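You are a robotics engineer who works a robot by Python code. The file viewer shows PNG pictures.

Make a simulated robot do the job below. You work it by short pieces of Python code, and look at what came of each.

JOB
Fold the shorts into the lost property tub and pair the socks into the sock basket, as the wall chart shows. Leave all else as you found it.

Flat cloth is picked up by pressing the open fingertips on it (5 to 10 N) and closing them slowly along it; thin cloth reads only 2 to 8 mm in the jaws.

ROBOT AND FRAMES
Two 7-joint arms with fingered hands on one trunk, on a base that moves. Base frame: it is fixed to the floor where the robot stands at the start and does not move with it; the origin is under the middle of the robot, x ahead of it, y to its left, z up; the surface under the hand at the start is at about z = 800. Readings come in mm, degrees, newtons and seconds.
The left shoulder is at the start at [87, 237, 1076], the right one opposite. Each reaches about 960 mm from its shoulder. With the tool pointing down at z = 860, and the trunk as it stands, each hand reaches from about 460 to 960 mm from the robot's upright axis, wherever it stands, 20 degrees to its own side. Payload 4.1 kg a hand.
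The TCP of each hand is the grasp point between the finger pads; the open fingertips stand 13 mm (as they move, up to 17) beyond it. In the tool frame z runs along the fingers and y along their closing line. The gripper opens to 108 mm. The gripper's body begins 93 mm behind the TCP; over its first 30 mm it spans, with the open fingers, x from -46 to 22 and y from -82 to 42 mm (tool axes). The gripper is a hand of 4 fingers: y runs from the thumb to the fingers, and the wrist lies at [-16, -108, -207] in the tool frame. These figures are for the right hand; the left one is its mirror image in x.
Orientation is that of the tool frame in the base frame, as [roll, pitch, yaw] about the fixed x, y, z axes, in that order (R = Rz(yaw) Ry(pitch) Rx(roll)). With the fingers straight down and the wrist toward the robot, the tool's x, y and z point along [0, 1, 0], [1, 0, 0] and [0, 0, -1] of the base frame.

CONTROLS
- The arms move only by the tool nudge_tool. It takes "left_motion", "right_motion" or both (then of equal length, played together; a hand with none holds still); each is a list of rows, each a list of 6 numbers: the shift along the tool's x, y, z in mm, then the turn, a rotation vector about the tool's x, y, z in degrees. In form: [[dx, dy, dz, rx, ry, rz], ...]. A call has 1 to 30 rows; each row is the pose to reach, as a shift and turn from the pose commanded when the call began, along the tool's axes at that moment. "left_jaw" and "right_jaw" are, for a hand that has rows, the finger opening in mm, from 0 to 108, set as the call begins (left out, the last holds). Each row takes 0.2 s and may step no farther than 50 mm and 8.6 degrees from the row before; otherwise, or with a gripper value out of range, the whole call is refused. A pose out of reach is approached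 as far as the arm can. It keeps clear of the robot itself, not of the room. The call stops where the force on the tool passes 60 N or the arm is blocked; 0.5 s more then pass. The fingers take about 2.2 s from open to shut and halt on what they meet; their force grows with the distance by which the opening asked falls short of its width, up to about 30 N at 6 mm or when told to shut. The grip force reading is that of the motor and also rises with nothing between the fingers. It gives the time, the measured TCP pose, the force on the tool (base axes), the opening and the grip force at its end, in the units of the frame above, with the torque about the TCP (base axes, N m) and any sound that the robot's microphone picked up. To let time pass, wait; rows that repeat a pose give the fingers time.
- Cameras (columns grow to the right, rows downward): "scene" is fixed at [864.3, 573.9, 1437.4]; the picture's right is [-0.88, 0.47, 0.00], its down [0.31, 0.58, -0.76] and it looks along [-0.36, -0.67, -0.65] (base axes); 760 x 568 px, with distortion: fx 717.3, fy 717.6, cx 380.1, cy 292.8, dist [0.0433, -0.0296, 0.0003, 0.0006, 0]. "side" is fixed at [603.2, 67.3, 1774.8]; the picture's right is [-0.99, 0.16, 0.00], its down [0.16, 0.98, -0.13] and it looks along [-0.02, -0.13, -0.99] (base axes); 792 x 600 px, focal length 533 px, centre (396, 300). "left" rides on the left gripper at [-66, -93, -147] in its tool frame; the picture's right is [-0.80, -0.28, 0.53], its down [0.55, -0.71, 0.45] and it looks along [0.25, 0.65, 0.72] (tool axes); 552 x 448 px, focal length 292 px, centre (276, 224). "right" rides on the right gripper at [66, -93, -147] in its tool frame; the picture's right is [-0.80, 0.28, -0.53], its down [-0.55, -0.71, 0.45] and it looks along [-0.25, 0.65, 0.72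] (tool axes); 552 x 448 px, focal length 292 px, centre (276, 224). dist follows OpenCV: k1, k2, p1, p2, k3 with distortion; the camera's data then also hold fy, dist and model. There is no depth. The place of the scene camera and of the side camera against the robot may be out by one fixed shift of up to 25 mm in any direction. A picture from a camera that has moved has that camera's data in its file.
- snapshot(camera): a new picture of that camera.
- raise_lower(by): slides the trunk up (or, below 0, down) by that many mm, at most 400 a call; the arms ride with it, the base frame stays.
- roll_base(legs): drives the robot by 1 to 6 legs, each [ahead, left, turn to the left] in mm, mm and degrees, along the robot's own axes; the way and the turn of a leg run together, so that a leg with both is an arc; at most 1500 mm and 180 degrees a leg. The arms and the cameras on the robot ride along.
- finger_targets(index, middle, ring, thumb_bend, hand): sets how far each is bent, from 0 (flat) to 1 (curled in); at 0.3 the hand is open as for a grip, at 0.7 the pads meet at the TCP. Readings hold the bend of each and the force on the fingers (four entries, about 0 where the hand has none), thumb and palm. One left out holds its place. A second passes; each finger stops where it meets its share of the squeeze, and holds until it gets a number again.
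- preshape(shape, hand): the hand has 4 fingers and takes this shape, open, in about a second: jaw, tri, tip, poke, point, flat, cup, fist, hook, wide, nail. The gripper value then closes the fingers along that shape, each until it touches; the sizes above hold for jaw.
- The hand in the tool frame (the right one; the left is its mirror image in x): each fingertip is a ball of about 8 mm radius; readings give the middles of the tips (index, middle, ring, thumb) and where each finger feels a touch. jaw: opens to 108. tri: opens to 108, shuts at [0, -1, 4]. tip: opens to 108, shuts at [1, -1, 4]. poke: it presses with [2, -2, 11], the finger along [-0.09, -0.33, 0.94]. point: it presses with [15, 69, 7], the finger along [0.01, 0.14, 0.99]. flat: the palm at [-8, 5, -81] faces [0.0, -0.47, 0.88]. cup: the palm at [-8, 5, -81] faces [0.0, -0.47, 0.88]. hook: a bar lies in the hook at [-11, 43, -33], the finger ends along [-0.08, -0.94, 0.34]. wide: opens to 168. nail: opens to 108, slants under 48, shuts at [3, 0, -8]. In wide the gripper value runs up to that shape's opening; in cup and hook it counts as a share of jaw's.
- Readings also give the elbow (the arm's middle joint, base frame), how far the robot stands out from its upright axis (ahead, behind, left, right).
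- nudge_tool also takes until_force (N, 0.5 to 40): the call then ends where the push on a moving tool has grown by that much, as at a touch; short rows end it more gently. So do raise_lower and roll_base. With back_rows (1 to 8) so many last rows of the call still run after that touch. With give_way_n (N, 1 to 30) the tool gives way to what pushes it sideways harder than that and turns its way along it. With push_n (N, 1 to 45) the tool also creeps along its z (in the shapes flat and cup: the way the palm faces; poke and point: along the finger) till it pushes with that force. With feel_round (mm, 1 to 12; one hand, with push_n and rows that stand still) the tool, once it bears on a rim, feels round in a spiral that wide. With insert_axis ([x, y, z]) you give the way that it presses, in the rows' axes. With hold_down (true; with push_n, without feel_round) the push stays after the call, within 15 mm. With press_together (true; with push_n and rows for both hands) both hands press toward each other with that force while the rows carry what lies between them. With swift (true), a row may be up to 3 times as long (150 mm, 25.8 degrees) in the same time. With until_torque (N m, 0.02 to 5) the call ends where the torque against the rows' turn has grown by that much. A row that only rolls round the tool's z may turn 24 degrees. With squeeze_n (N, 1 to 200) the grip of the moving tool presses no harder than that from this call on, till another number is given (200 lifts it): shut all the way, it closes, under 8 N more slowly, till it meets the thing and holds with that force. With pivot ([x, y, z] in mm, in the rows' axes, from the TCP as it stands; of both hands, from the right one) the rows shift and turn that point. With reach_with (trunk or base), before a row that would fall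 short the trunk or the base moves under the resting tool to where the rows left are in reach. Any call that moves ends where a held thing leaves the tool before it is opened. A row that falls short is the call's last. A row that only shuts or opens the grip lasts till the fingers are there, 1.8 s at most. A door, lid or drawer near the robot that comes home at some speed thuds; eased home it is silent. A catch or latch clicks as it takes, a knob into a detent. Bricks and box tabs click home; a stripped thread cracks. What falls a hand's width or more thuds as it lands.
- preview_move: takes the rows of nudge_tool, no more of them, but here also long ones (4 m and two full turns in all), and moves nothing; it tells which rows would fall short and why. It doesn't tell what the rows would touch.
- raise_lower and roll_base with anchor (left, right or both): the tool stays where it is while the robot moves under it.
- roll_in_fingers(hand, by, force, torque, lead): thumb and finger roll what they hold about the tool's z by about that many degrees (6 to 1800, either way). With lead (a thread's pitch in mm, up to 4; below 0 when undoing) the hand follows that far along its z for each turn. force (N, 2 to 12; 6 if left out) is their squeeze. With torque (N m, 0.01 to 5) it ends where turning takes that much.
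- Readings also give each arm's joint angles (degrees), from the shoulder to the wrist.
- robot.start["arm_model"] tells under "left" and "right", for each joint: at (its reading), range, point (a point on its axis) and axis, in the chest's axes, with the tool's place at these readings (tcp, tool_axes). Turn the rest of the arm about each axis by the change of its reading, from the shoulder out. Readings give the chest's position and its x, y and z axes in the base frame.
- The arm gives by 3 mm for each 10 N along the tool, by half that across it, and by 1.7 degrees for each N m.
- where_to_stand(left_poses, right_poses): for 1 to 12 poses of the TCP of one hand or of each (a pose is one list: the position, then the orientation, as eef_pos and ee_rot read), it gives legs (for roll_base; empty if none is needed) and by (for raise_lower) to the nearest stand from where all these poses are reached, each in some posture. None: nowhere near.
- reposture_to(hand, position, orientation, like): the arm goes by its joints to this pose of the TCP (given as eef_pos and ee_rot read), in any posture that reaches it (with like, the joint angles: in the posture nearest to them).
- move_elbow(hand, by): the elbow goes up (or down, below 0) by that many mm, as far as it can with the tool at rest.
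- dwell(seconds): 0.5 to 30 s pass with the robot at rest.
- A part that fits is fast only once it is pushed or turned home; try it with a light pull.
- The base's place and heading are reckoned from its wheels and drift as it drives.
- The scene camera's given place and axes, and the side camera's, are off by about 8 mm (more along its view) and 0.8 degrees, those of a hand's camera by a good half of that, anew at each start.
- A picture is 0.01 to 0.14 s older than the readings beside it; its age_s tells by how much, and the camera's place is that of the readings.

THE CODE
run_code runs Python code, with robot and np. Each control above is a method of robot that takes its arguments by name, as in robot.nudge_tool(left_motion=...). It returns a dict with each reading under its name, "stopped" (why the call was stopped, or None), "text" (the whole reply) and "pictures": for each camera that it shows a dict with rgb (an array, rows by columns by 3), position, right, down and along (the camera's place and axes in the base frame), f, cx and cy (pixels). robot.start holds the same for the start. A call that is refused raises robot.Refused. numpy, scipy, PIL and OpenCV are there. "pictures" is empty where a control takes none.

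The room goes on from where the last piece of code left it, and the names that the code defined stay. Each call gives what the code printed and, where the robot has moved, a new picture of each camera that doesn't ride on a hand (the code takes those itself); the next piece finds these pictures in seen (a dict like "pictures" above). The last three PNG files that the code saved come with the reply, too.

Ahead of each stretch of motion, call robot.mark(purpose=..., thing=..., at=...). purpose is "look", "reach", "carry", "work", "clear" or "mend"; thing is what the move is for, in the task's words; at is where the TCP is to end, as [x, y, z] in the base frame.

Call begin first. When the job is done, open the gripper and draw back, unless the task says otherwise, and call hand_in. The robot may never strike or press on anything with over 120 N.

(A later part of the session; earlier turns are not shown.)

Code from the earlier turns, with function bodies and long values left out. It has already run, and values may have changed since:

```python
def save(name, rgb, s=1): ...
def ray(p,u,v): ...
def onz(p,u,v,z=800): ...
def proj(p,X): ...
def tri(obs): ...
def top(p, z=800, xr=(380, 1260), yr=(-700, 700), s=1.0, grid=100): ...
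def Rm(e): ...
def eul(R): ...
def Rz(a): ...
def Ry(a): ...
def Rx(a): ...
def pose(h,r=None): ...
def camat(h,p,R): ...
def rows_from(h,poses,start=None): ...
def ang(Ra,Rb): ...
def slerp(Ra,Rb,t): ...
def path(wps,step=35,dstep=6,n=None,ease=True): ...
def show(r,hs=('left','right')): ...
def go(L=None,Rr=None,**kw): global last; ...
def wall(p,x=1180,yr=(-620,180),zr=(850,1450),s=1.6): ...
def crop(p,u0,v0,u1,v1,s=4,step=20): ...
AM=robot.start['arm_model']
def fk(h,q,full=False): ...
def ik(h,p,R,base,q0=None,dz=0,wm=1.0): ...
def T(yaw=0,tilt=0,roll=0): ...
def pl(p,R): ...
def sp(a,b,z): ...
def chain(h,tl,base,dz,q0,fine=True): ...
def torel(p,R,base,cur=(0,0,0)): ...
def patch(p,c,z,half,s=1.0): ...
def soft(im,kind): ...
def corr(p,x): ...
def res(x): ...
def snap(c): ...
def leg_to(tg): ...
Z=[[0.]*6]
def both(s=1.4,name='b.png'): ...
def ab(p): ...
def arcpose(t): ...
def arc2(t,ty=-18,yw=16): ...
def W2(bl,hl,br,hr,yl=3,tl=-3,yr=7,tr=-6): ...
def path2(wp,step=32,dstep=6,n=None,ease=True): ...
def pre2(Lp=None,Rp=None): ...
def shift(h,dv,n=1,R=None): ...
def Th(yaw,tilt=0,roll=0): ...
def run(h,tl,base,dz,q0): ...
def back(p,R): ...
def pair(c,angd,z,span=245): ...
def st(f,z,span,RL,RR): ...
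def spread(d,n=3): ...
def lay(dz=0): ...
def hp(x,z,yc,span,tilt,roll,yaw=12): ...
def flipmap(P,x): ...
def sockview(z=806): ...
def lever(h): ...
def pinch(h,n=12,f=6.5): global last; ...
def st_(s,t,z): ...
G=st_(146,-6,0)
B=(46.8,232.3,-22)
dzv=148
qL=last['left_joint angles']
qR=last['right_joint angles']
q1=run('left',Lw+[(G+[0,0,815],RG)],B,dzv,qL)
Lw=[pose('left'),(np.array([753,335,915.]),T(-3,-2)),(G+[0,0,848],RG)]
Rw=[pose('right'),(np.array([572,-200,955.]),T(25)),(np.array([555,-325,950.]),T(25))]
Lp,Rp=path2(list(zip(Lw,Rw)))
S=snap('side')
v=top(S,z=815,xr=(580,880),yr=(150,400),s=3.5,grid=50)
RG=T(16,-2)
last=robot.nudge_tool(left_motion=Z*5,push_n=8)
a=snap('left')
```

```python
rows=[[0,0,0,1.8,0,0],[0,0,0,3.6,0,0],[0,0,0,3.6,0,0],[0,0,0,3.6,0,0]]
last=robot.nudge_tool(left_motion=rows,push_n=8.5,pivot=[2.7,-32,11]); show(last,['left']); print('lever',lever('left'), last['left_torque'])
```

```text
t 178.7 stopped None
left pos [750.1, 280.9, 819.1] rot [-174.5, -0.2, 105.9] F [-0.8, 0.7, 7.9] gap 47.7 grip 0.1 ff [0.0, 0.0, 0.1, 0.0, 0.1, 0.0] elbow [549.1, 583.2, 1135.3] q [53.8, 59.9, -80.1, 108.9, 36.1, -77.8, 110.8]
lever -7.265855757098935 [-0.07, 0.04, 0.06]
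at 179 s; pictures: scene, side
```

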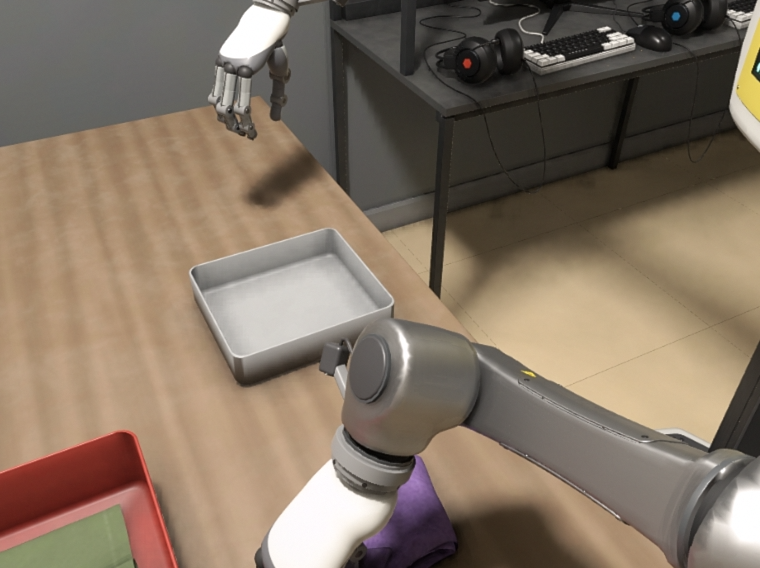

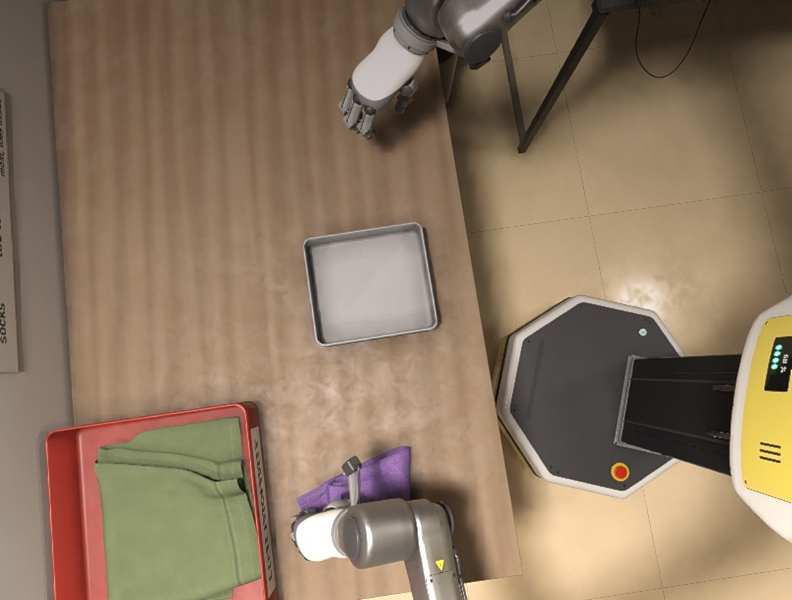

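```python
robot.mark(purpose='work',thing='socks',at=[750.,281.,819.])
rx=[0.9,2.0,3.3,4.6,5.5]+[5.5]*5
last=robot.nudge_tool(left_motion=[[0,0,0,r_,0,0] for r_ in rx],left_jaw=0,push_n=7.5,pivot=[0,0,11]); show(last,['left']); print(last['left_fingertips'])
if last['left_finger_force']<20 and last['stopped'] is None:
    last=robot.nudge_tool(left_motion=Z*3,left_jaw=0,push_n=3.5); show(last,['left']); print(last['left_fingertips'])
a=snap('left'); save('b.png',a['rgb'],2)
```

```text
t 181.2 stopped None
left pos [748.5, 281.8, 817.9] rot [-168.9, 0.0, 105.7] F [-2.4, -0.8, 6.8] gap 3.7 grip 30.2 ff [0.1, 0.1, 0.0, 0.0, 0.1, 0.0] elbow [547.4, 588.8, 1143.0] q [54.4, 60.4, -78.4, 107.0, 43.4, -75.0, 106.6]
[[-6.5, -0.6, 2.6], [11.4, 2.6, 3.2], [28.5, 1.0, 1.0], [0.2, -21.6, 2.4]]
at 181 s; pictures: scene, side, b.png
```

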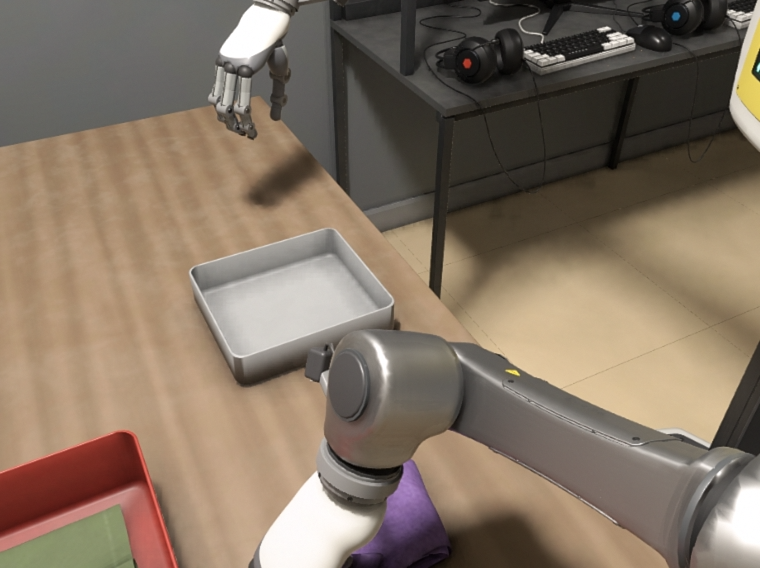

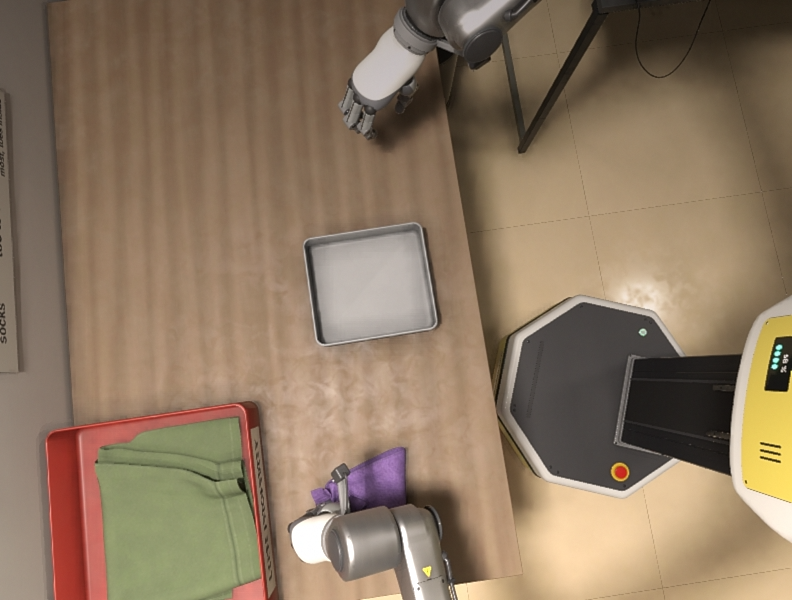

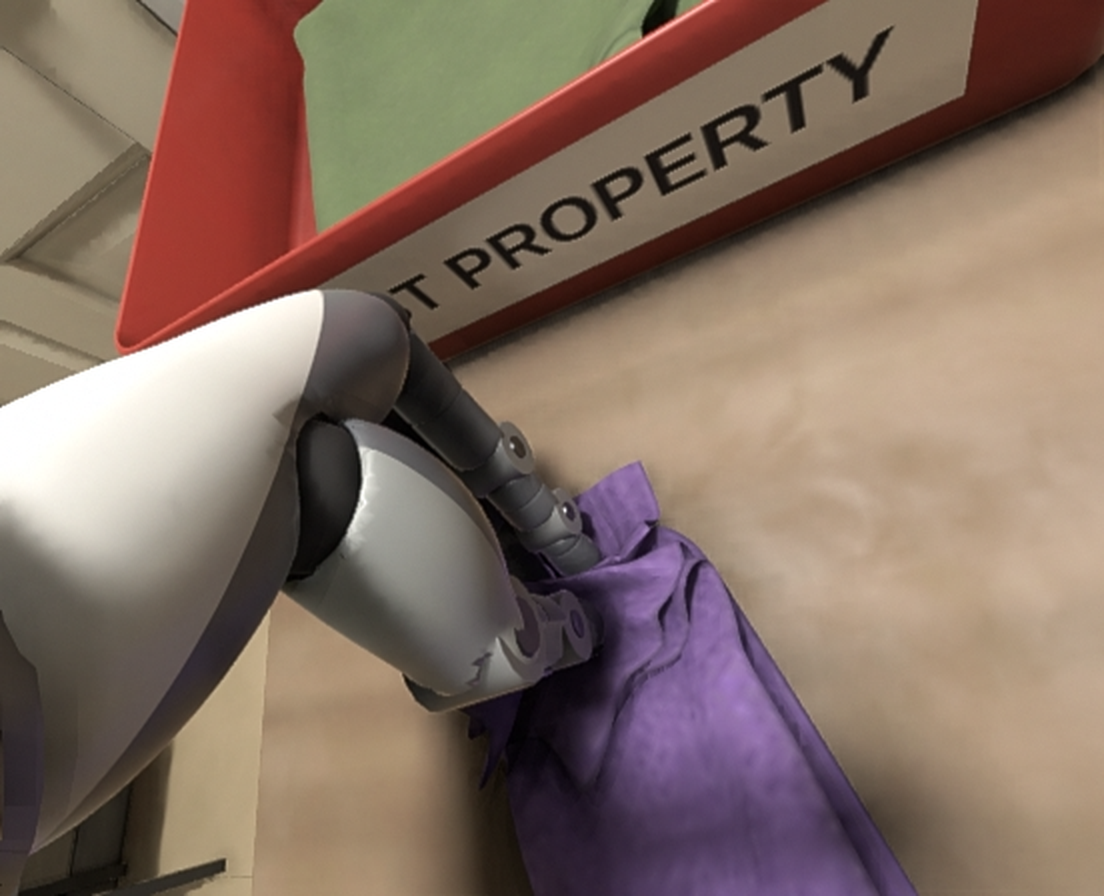

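```python
robot.mark(purpose='carry',thing='socks',at=[712.,270.,895.])
go(path([pose('left'),(np.array([741,280,848.]),T(16,-9)),(np.array([712,271,895.]),T(14,-3))],step=16))
print(last['left_fingertips'])
a=snap('left'); save('b.png',a['rgb'],2)
N=snap('scene'); save('a.png',crop(N,260,380,500,568,s=5))
```

```text
t 183.6 stopped None
left pos [714.6, 273.3, 891.9] rot [-177.2, -0.1, 104.3] F [0.6, -0.3, 0.4] gap 0.0 grip 29.6 ff [0.0, 0.0, 0.0, 0.0, 0.0, 0.0] elbow [548.1, 595.9, 1169.4] q [57.3, 64.3, -78.1, 122.7, 37.5, -87.3, 114.0]
[[-8.2, -0.6, 4.5], [10.1, 1.6, 6.2], [28.5, 1.0, 1.0], [1.0, -18.6, 2.4]]
at 184 s; pictures: scene, side, b.png, a.png
```

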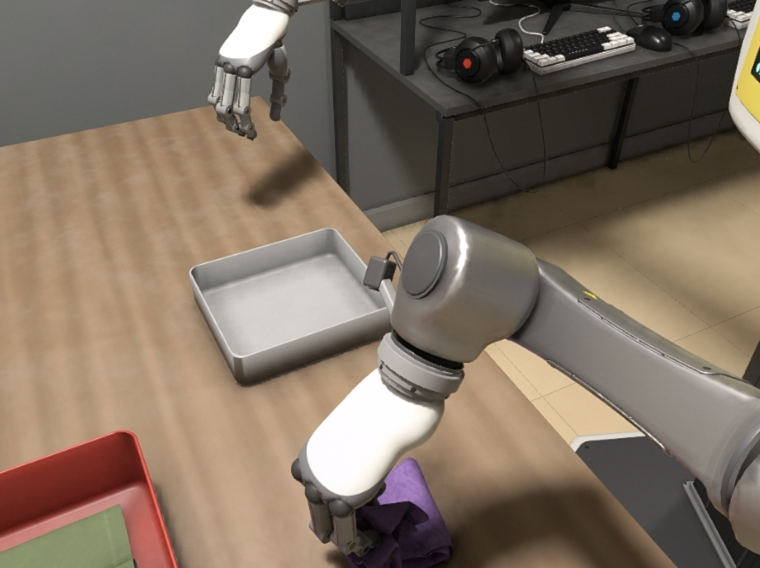

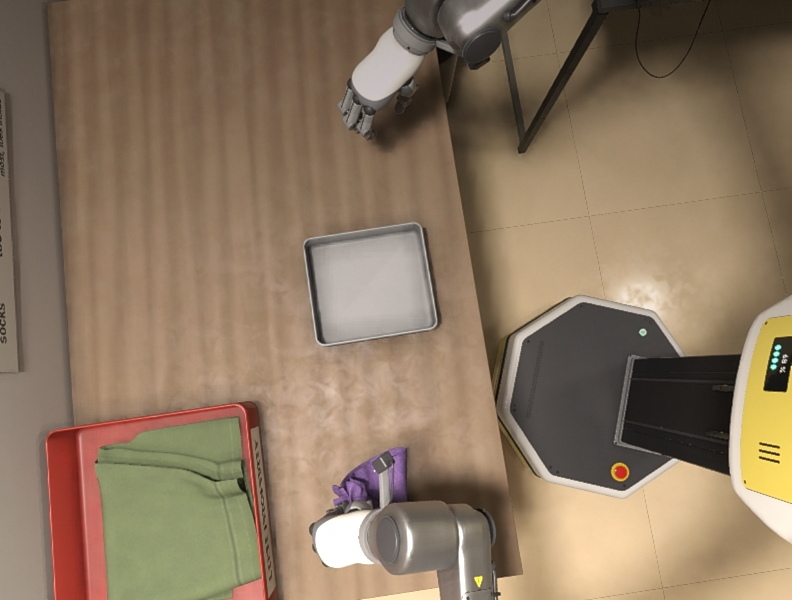

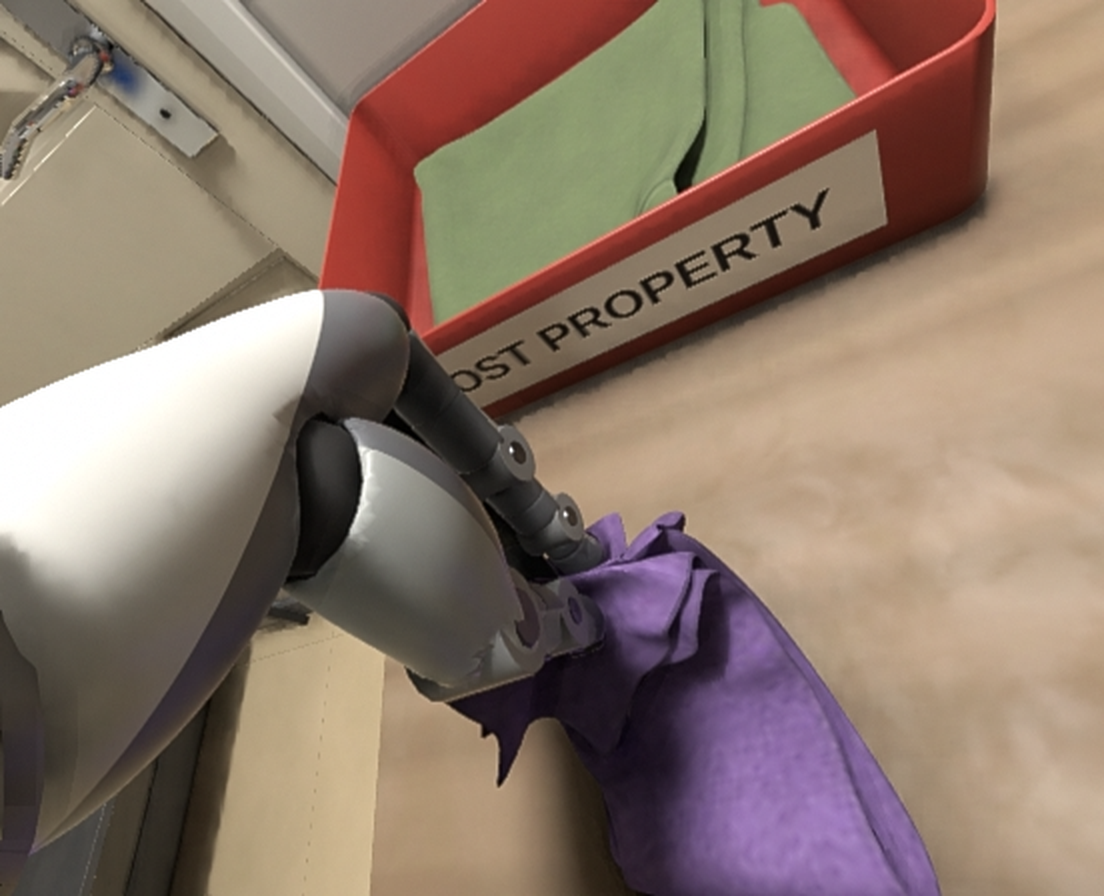

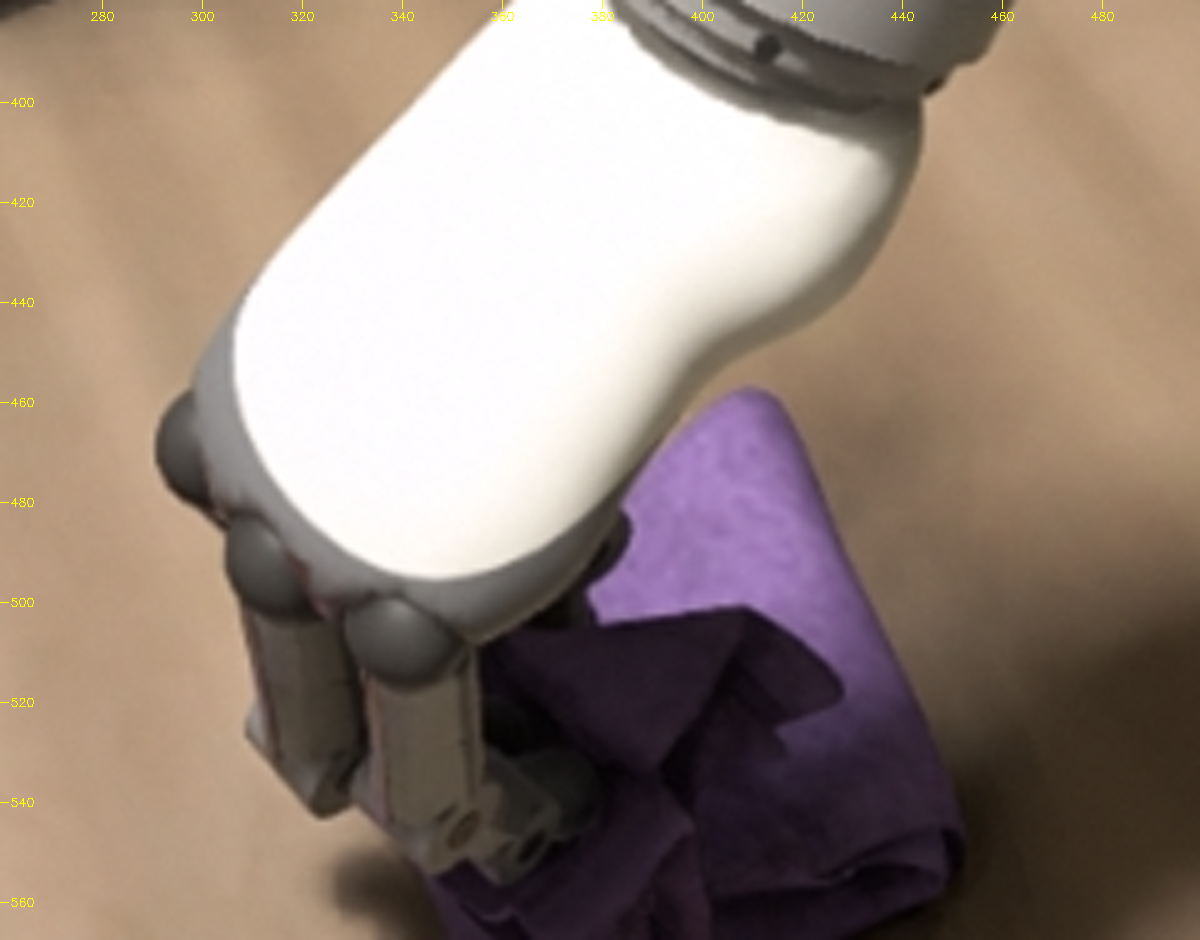

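```python
YW=-25; dd=np.array([np.cos(np.radians(YW)),np.sin(np.radians(YW)),0]); cB=np.array([626,-95,0.])
H=cB-30*dd+[0,0,968]
wp=[pose('left'),(np.array([672,240,965.]),T(8,0)),(np.array([635,130,1008.]),T(-8,0)),(np.array([604,-45,1005.]),T(-23,0)),(H,T(YW,0))]
Lp=path(wp,step=24)
print(len(Lp))
if pre2(Lp):
    robot.mark(purpose='carry',thing='socks',at=[float(x) for x in H])
    go(Lp)
    print(last['left_fingertips'])
    a,b=both(name='b.png',s=1.6)
    N=snap('scene'); save('a.png',crop(N,170,150,430,400,s=4))
```

```text
22
every row is in reach
t 193.2 stopped None
left pos [598.5, -82.3, 966.5] rot [179.9, 0.1, 65.1] F [-0.3, -0.3, -0.1] gap 0.0 grip 29.5 ff [0.1, 0.1, 0.1, 0.0, 0.0, 0.0] elbow [587.2, 313.8, 1177.2] q [78.3, 25.5, -80.4, 106.2, 41.8, -86.6, 96.4]
[[-8.2, -0.6, 4.5], [10.2, 2.6, 5.9], [28.0, 0.5, 1.0], [1.2, -18.1, 4.1]]
at 194 s; pictures: scene, side, b.png, a.png
```

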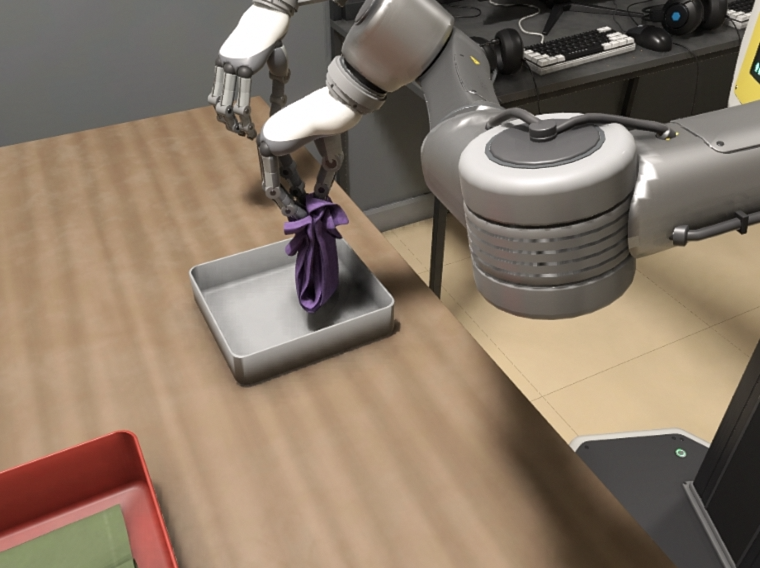

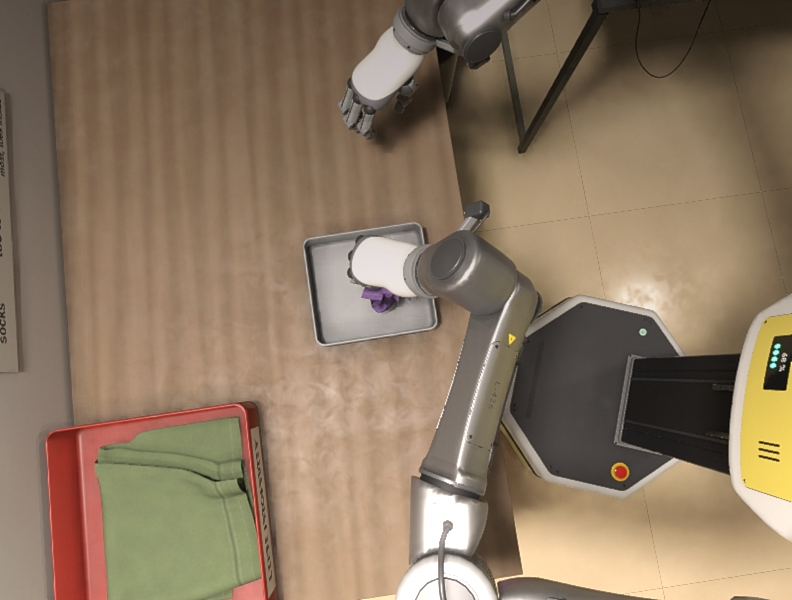

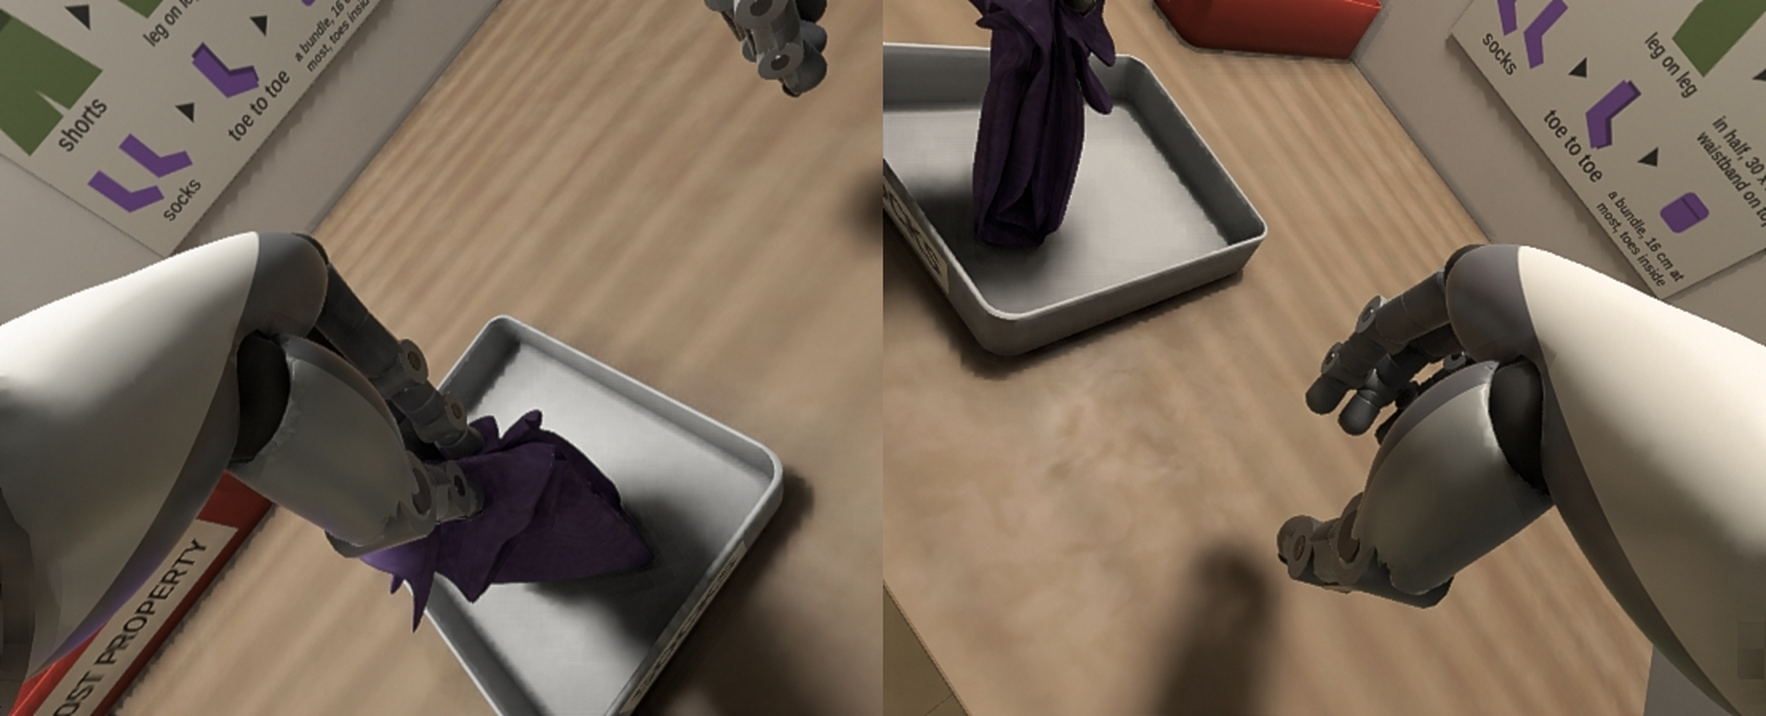

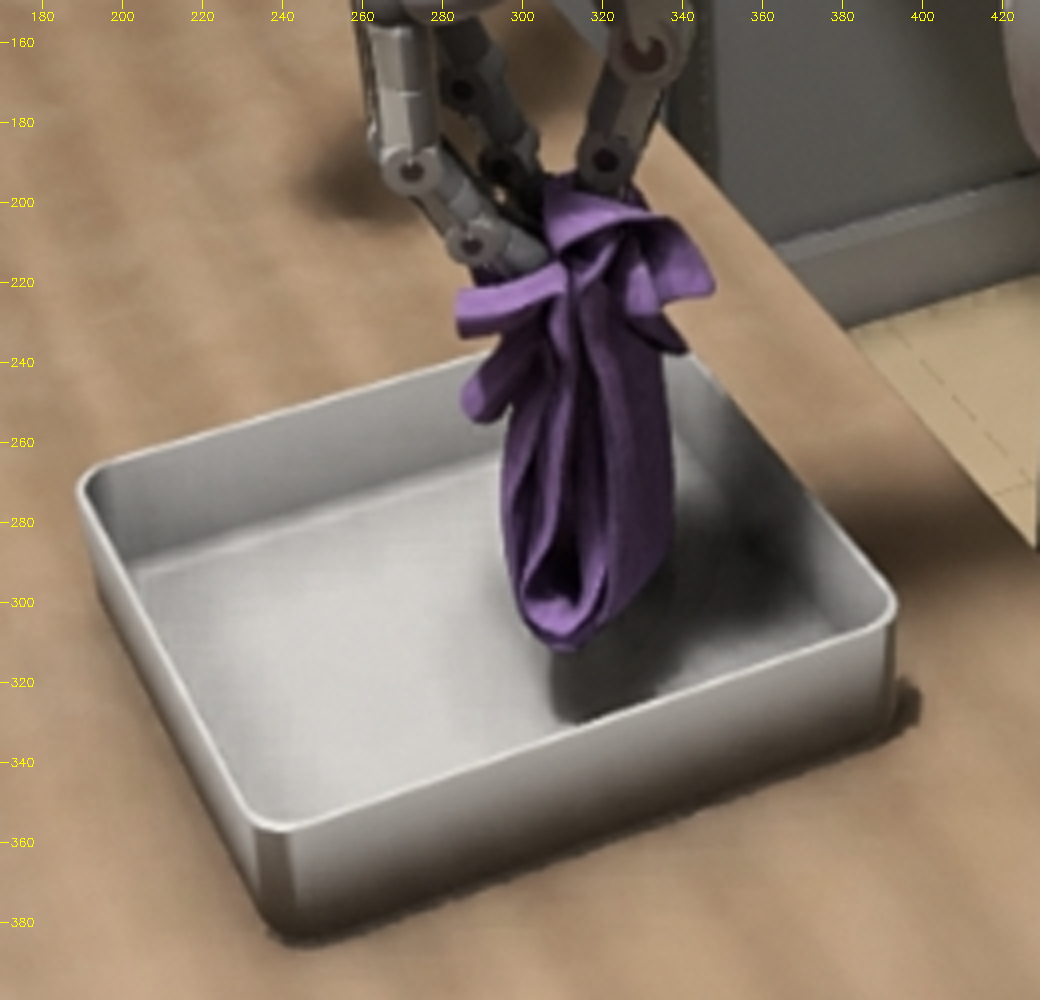

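```python
pT,RT=pose('left')
X,e=tri([(a,408,355),(b,72,152)]); print('right bottom',X,e,RT.T@(X-pT))
S=snap('side')
save('a.png',crop(S,340,260,420,330,s=10,step=10))
X,e=tri([(a,260,394),(N,348,222)]); print('horn',X,e,RT.T@(X-pT))
X,e=tri([(a,296,375),(N,341,237)]); print('tip',X,e,RT.T@(X-pT))
# left bottom corner: ray of scene pixel with the hanging plane
o,d=ray(N,311,311); n_=RT[:,1]; k=((pT-9*n_)-o)@n_/(d@n_); 
for zz in (825,835,845,855): X=onz(N,311,311,zz); print(zz,X.round(),(RT.T@(X-pT)).round())
save('b.png',crop(b,20,0,200,220,s=5))
```

```text
right bottom [557.59206665 -95.3975785  799.06090473] [6.5, 6.5] [-28.81150464 -31.88302276 167.43424458]
horn [565.04683504 -30.79145165 960.74260724] [0.9, 0.9] [ 32.64553878 -52.04030645   5.60960538]
tip [567.99284202 -44.07834904 932.06397857] [1.2, 1.2] [ 21.88418257 -43.82398788  34.32144377]
825 [610. -54. 825.] [ 31.  -2. 141.]
835 [614. -43. 835.] [ 42.  -3. 131.]
845 [618. -32. 845.] [ 54.  -3. 121.]
855 [622. -22. 855.] [ 65.  -4. 111.]
at 195 s; pictures: a.png, b.png
```

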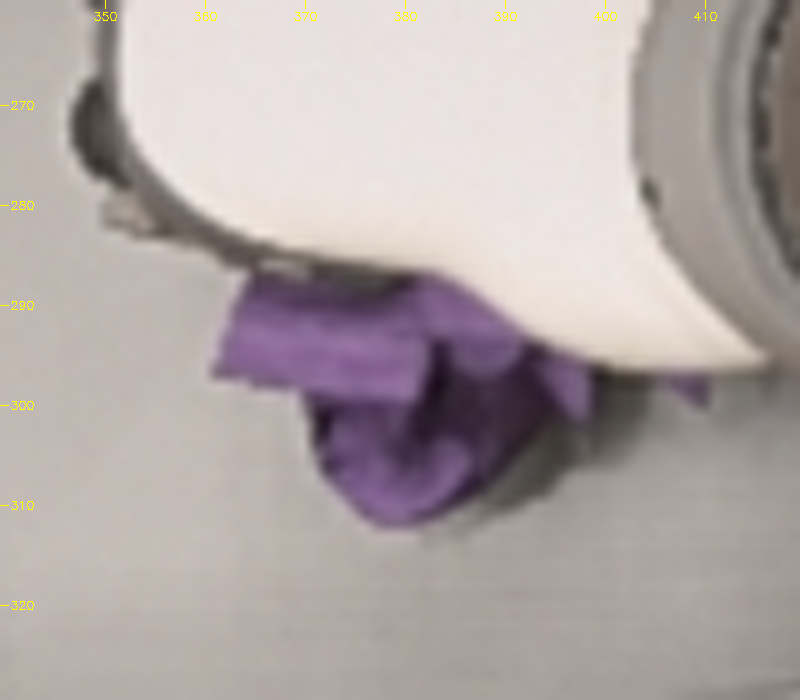

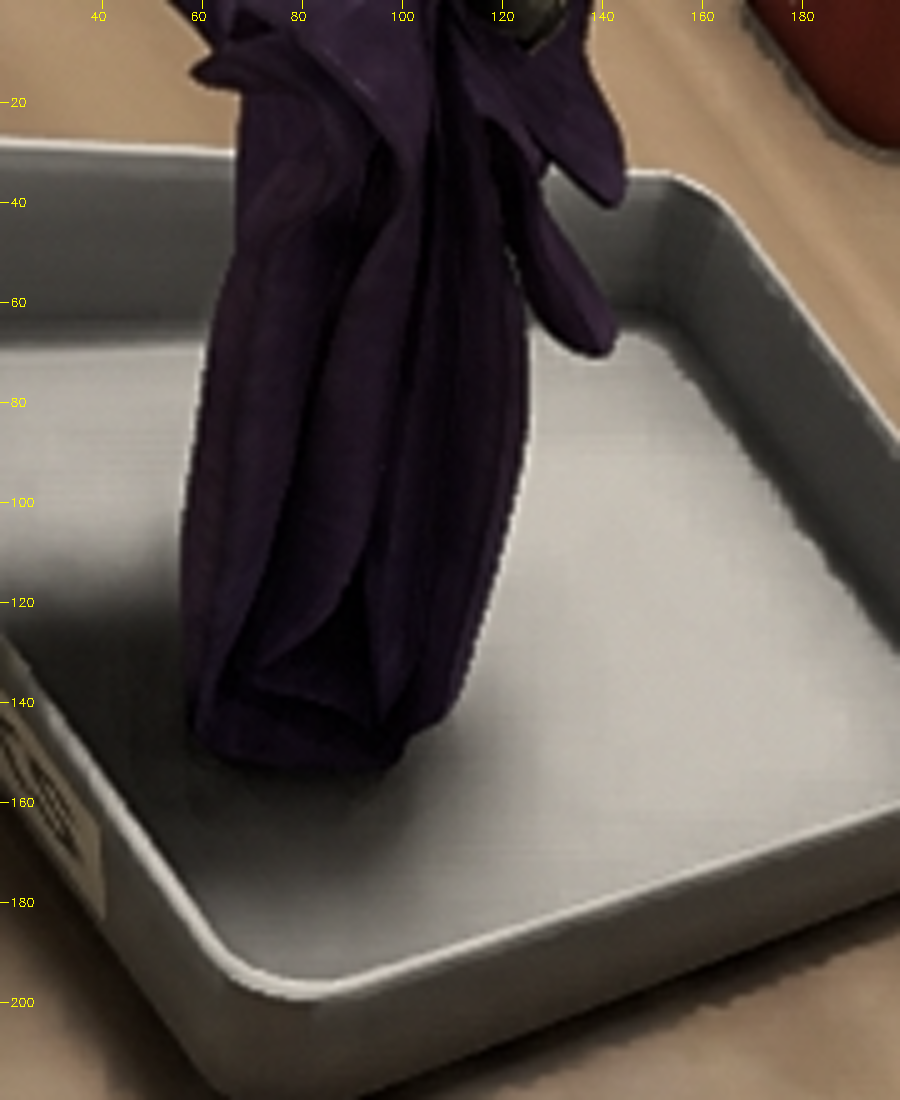

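```python
cB2=cB+np.array([0,7,0])
def A_(a_,z): return cB2+dd*a_+np.array([0,0,z])
wp=[pose('left'),(A_(-12,944),T(YW,0)),(A_(22,916),T(YW,2)),(A_(56,888),T(YW,10))]
Lp=path(wp,step=13)
print(len(Lp))
full=Lp+path([wp[-1],(A_(62,870),T(YW,24)),(A_(47,853),T(YW,36)),(A_(28,847),T(YW,38))],step=13)
if pre2(full):
    robot.mark(purpose='work',thing='socks',at=[float(x) for x in A_(28,847)])
    go(Lp)
    a,b=both(name='b.png',s=1.6)
    N=snap('scene'); save('a.png',crop(N,170,190,410,400,s=5))
```

```text
11
every row is in reach
t 197.7 stopped None
left pos [676.7, -111.6, 890.2] rot [170.2, -0.2, 65.0] F [0.3, -0.2, -0.3] gap 0.0 grip 30.2 ff [0.1, 0.0, 0.1, 0.0, 0.1, 0.0] elbow [569.5, 301.4, 1132.9] q [73.2, 20.8, -87.9, 88.2, 25.6, -72.3, 96.3]
at 198 s; pictures: scene, side, b.png, a.png
```

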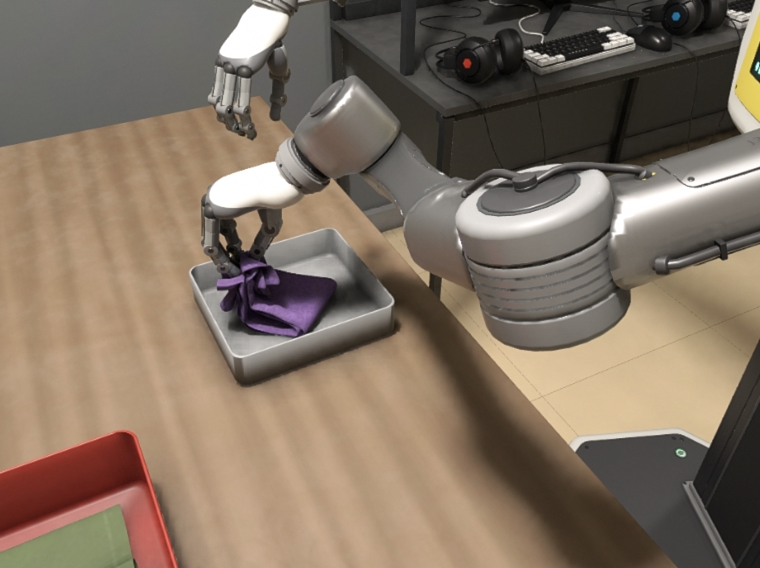

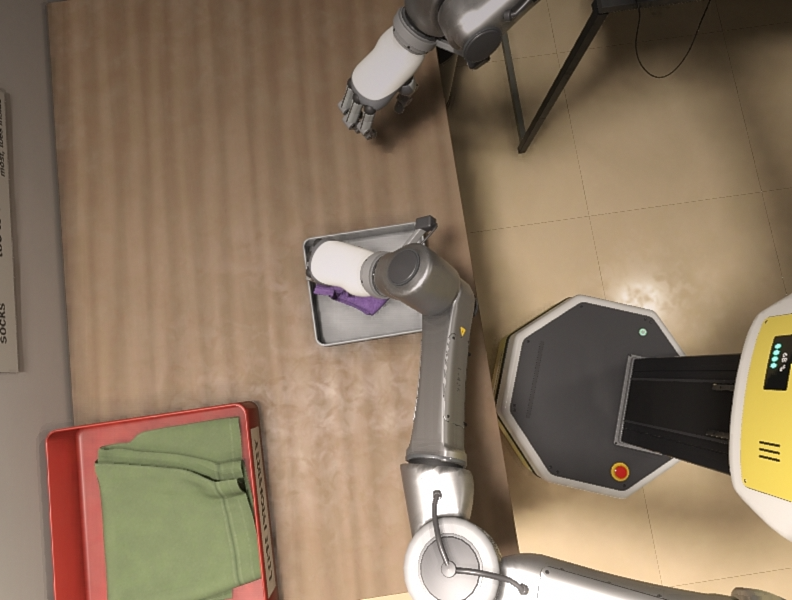

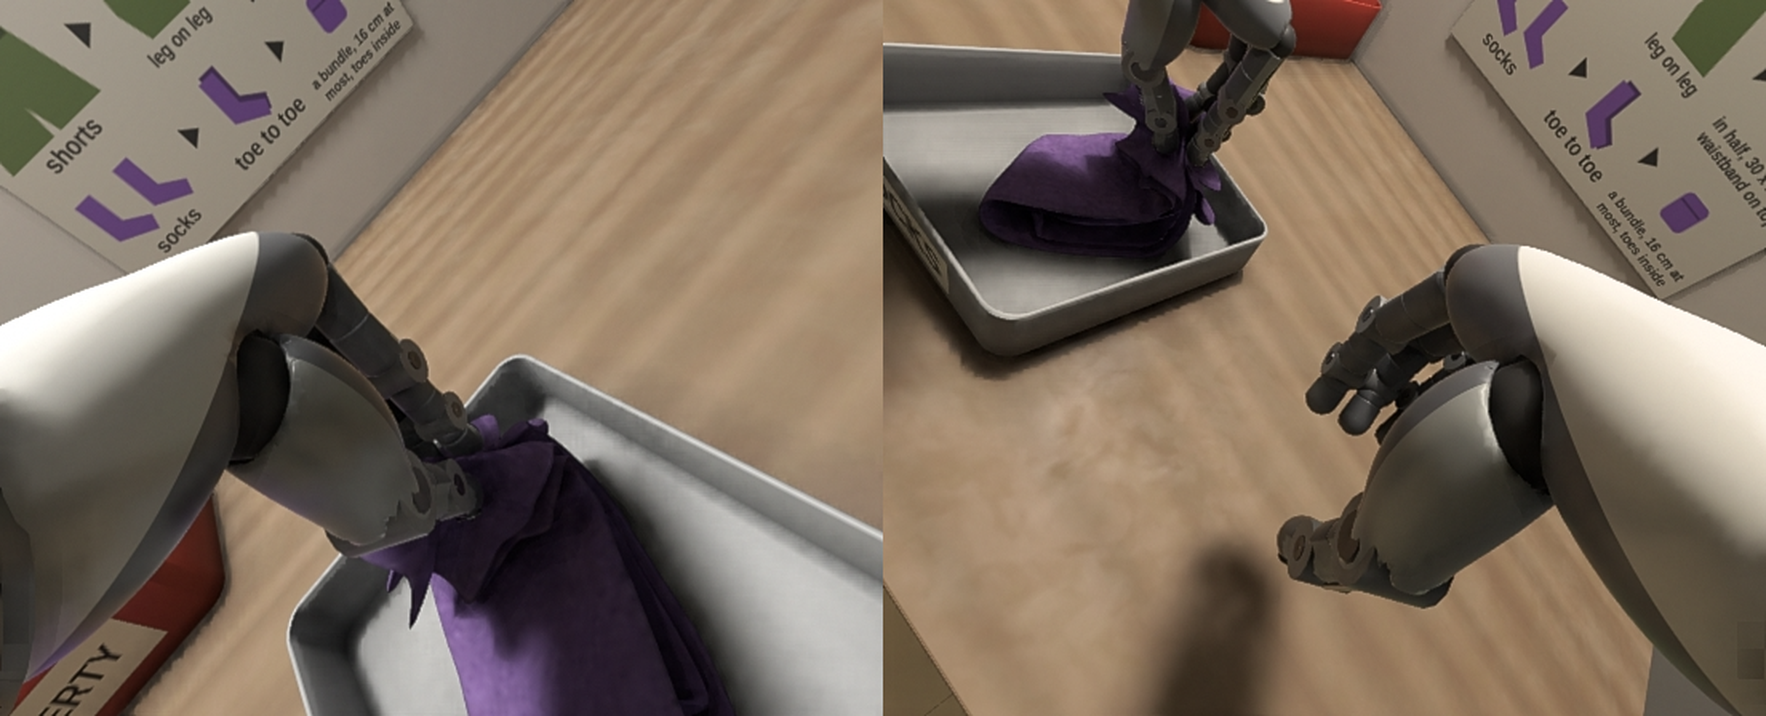

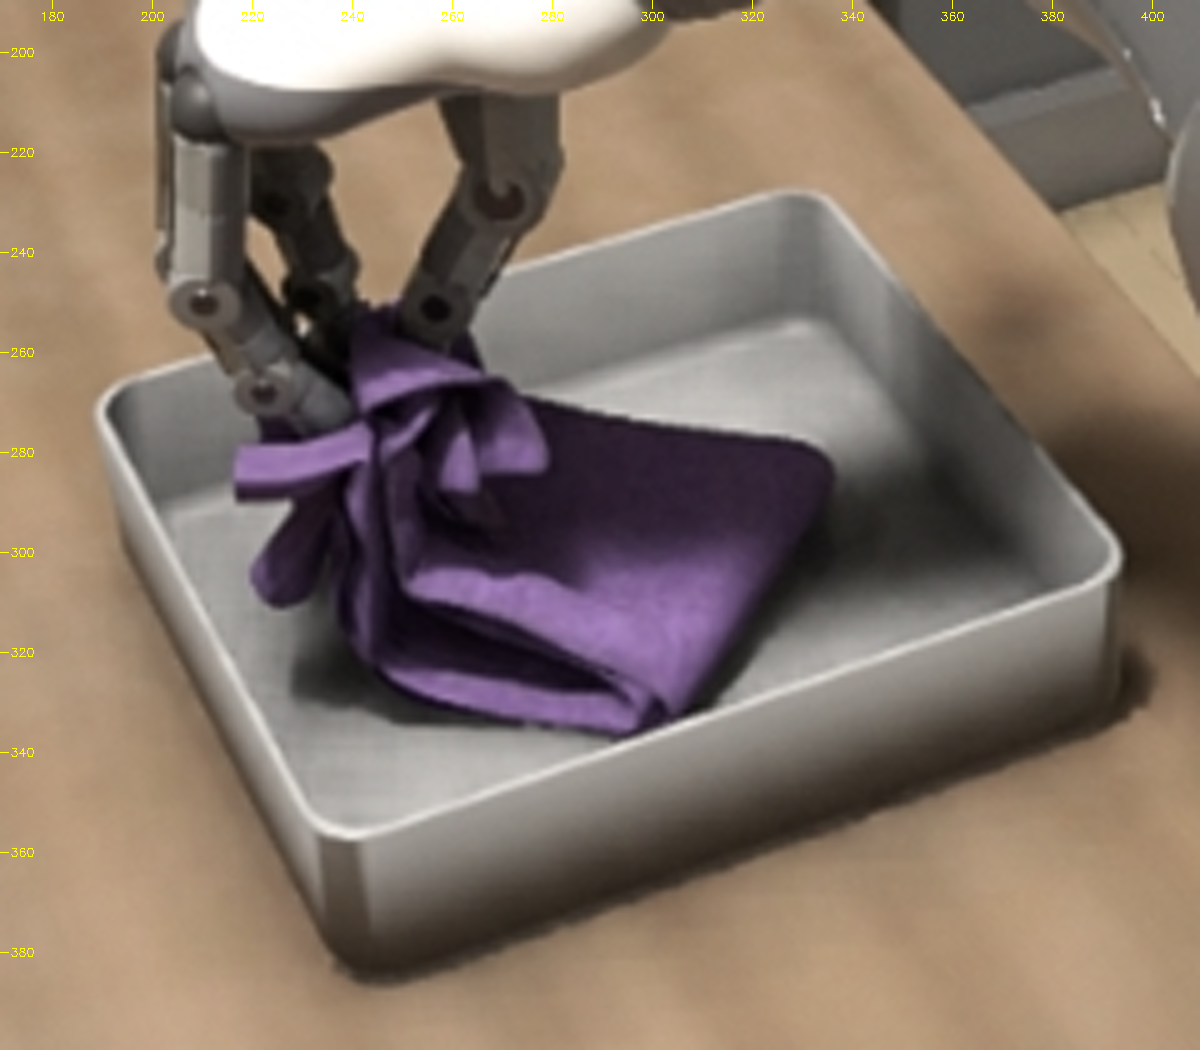

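```python
nn=np.array([-dd[1],dd[0],0])
def at_(X): return np.array([(X-cB2)@dd,(X-cB2)@nn,X[2]]).round()
print('ankle L',at_(onz(N,302,332,812)),'ankle R',at_(onz(N,336,286,815)),'belly L',at_(onz(N,243,322,830)))
wp=[pose('left'),(A_(62,882),T(YW,26)),(A_(52,872),T(YW,38)),(A_(30,862),T(YW,40))]
Lp=path(wp,step=10,dstep=5)
print(len(Lp))
if pre2(Lp):
    go(Lp,until_force=8) if False else go(Lp)
    a,b=both(name='b.png',s=1.6)
    N=snap('scene'); save('a.png',crop(N,170,190,410,400,s=5))
```

```text
ankle L [-18.  49. 812.] ankle R [-61. -36. 815.] belly L [ 54.  47. 830.]
10
every row is in reach
t 200.6 stopped None
left pos [651.9, -102.8, 863.1] rot [140.0, 0.1, 65.0] F [1.7, -0.5, 0.0] gap 0.0 grip 29.7 ff [0.0, 0.1, 0.0, 0.0, 0.0, 0.0] elbow [545.0, 314.8, 1060.7] q [63.3, 18.2, -99.3, 86.8, -16.5, -81.7, 116.6]
at 201 s; pictures: scene, side, b.png, a.png
```

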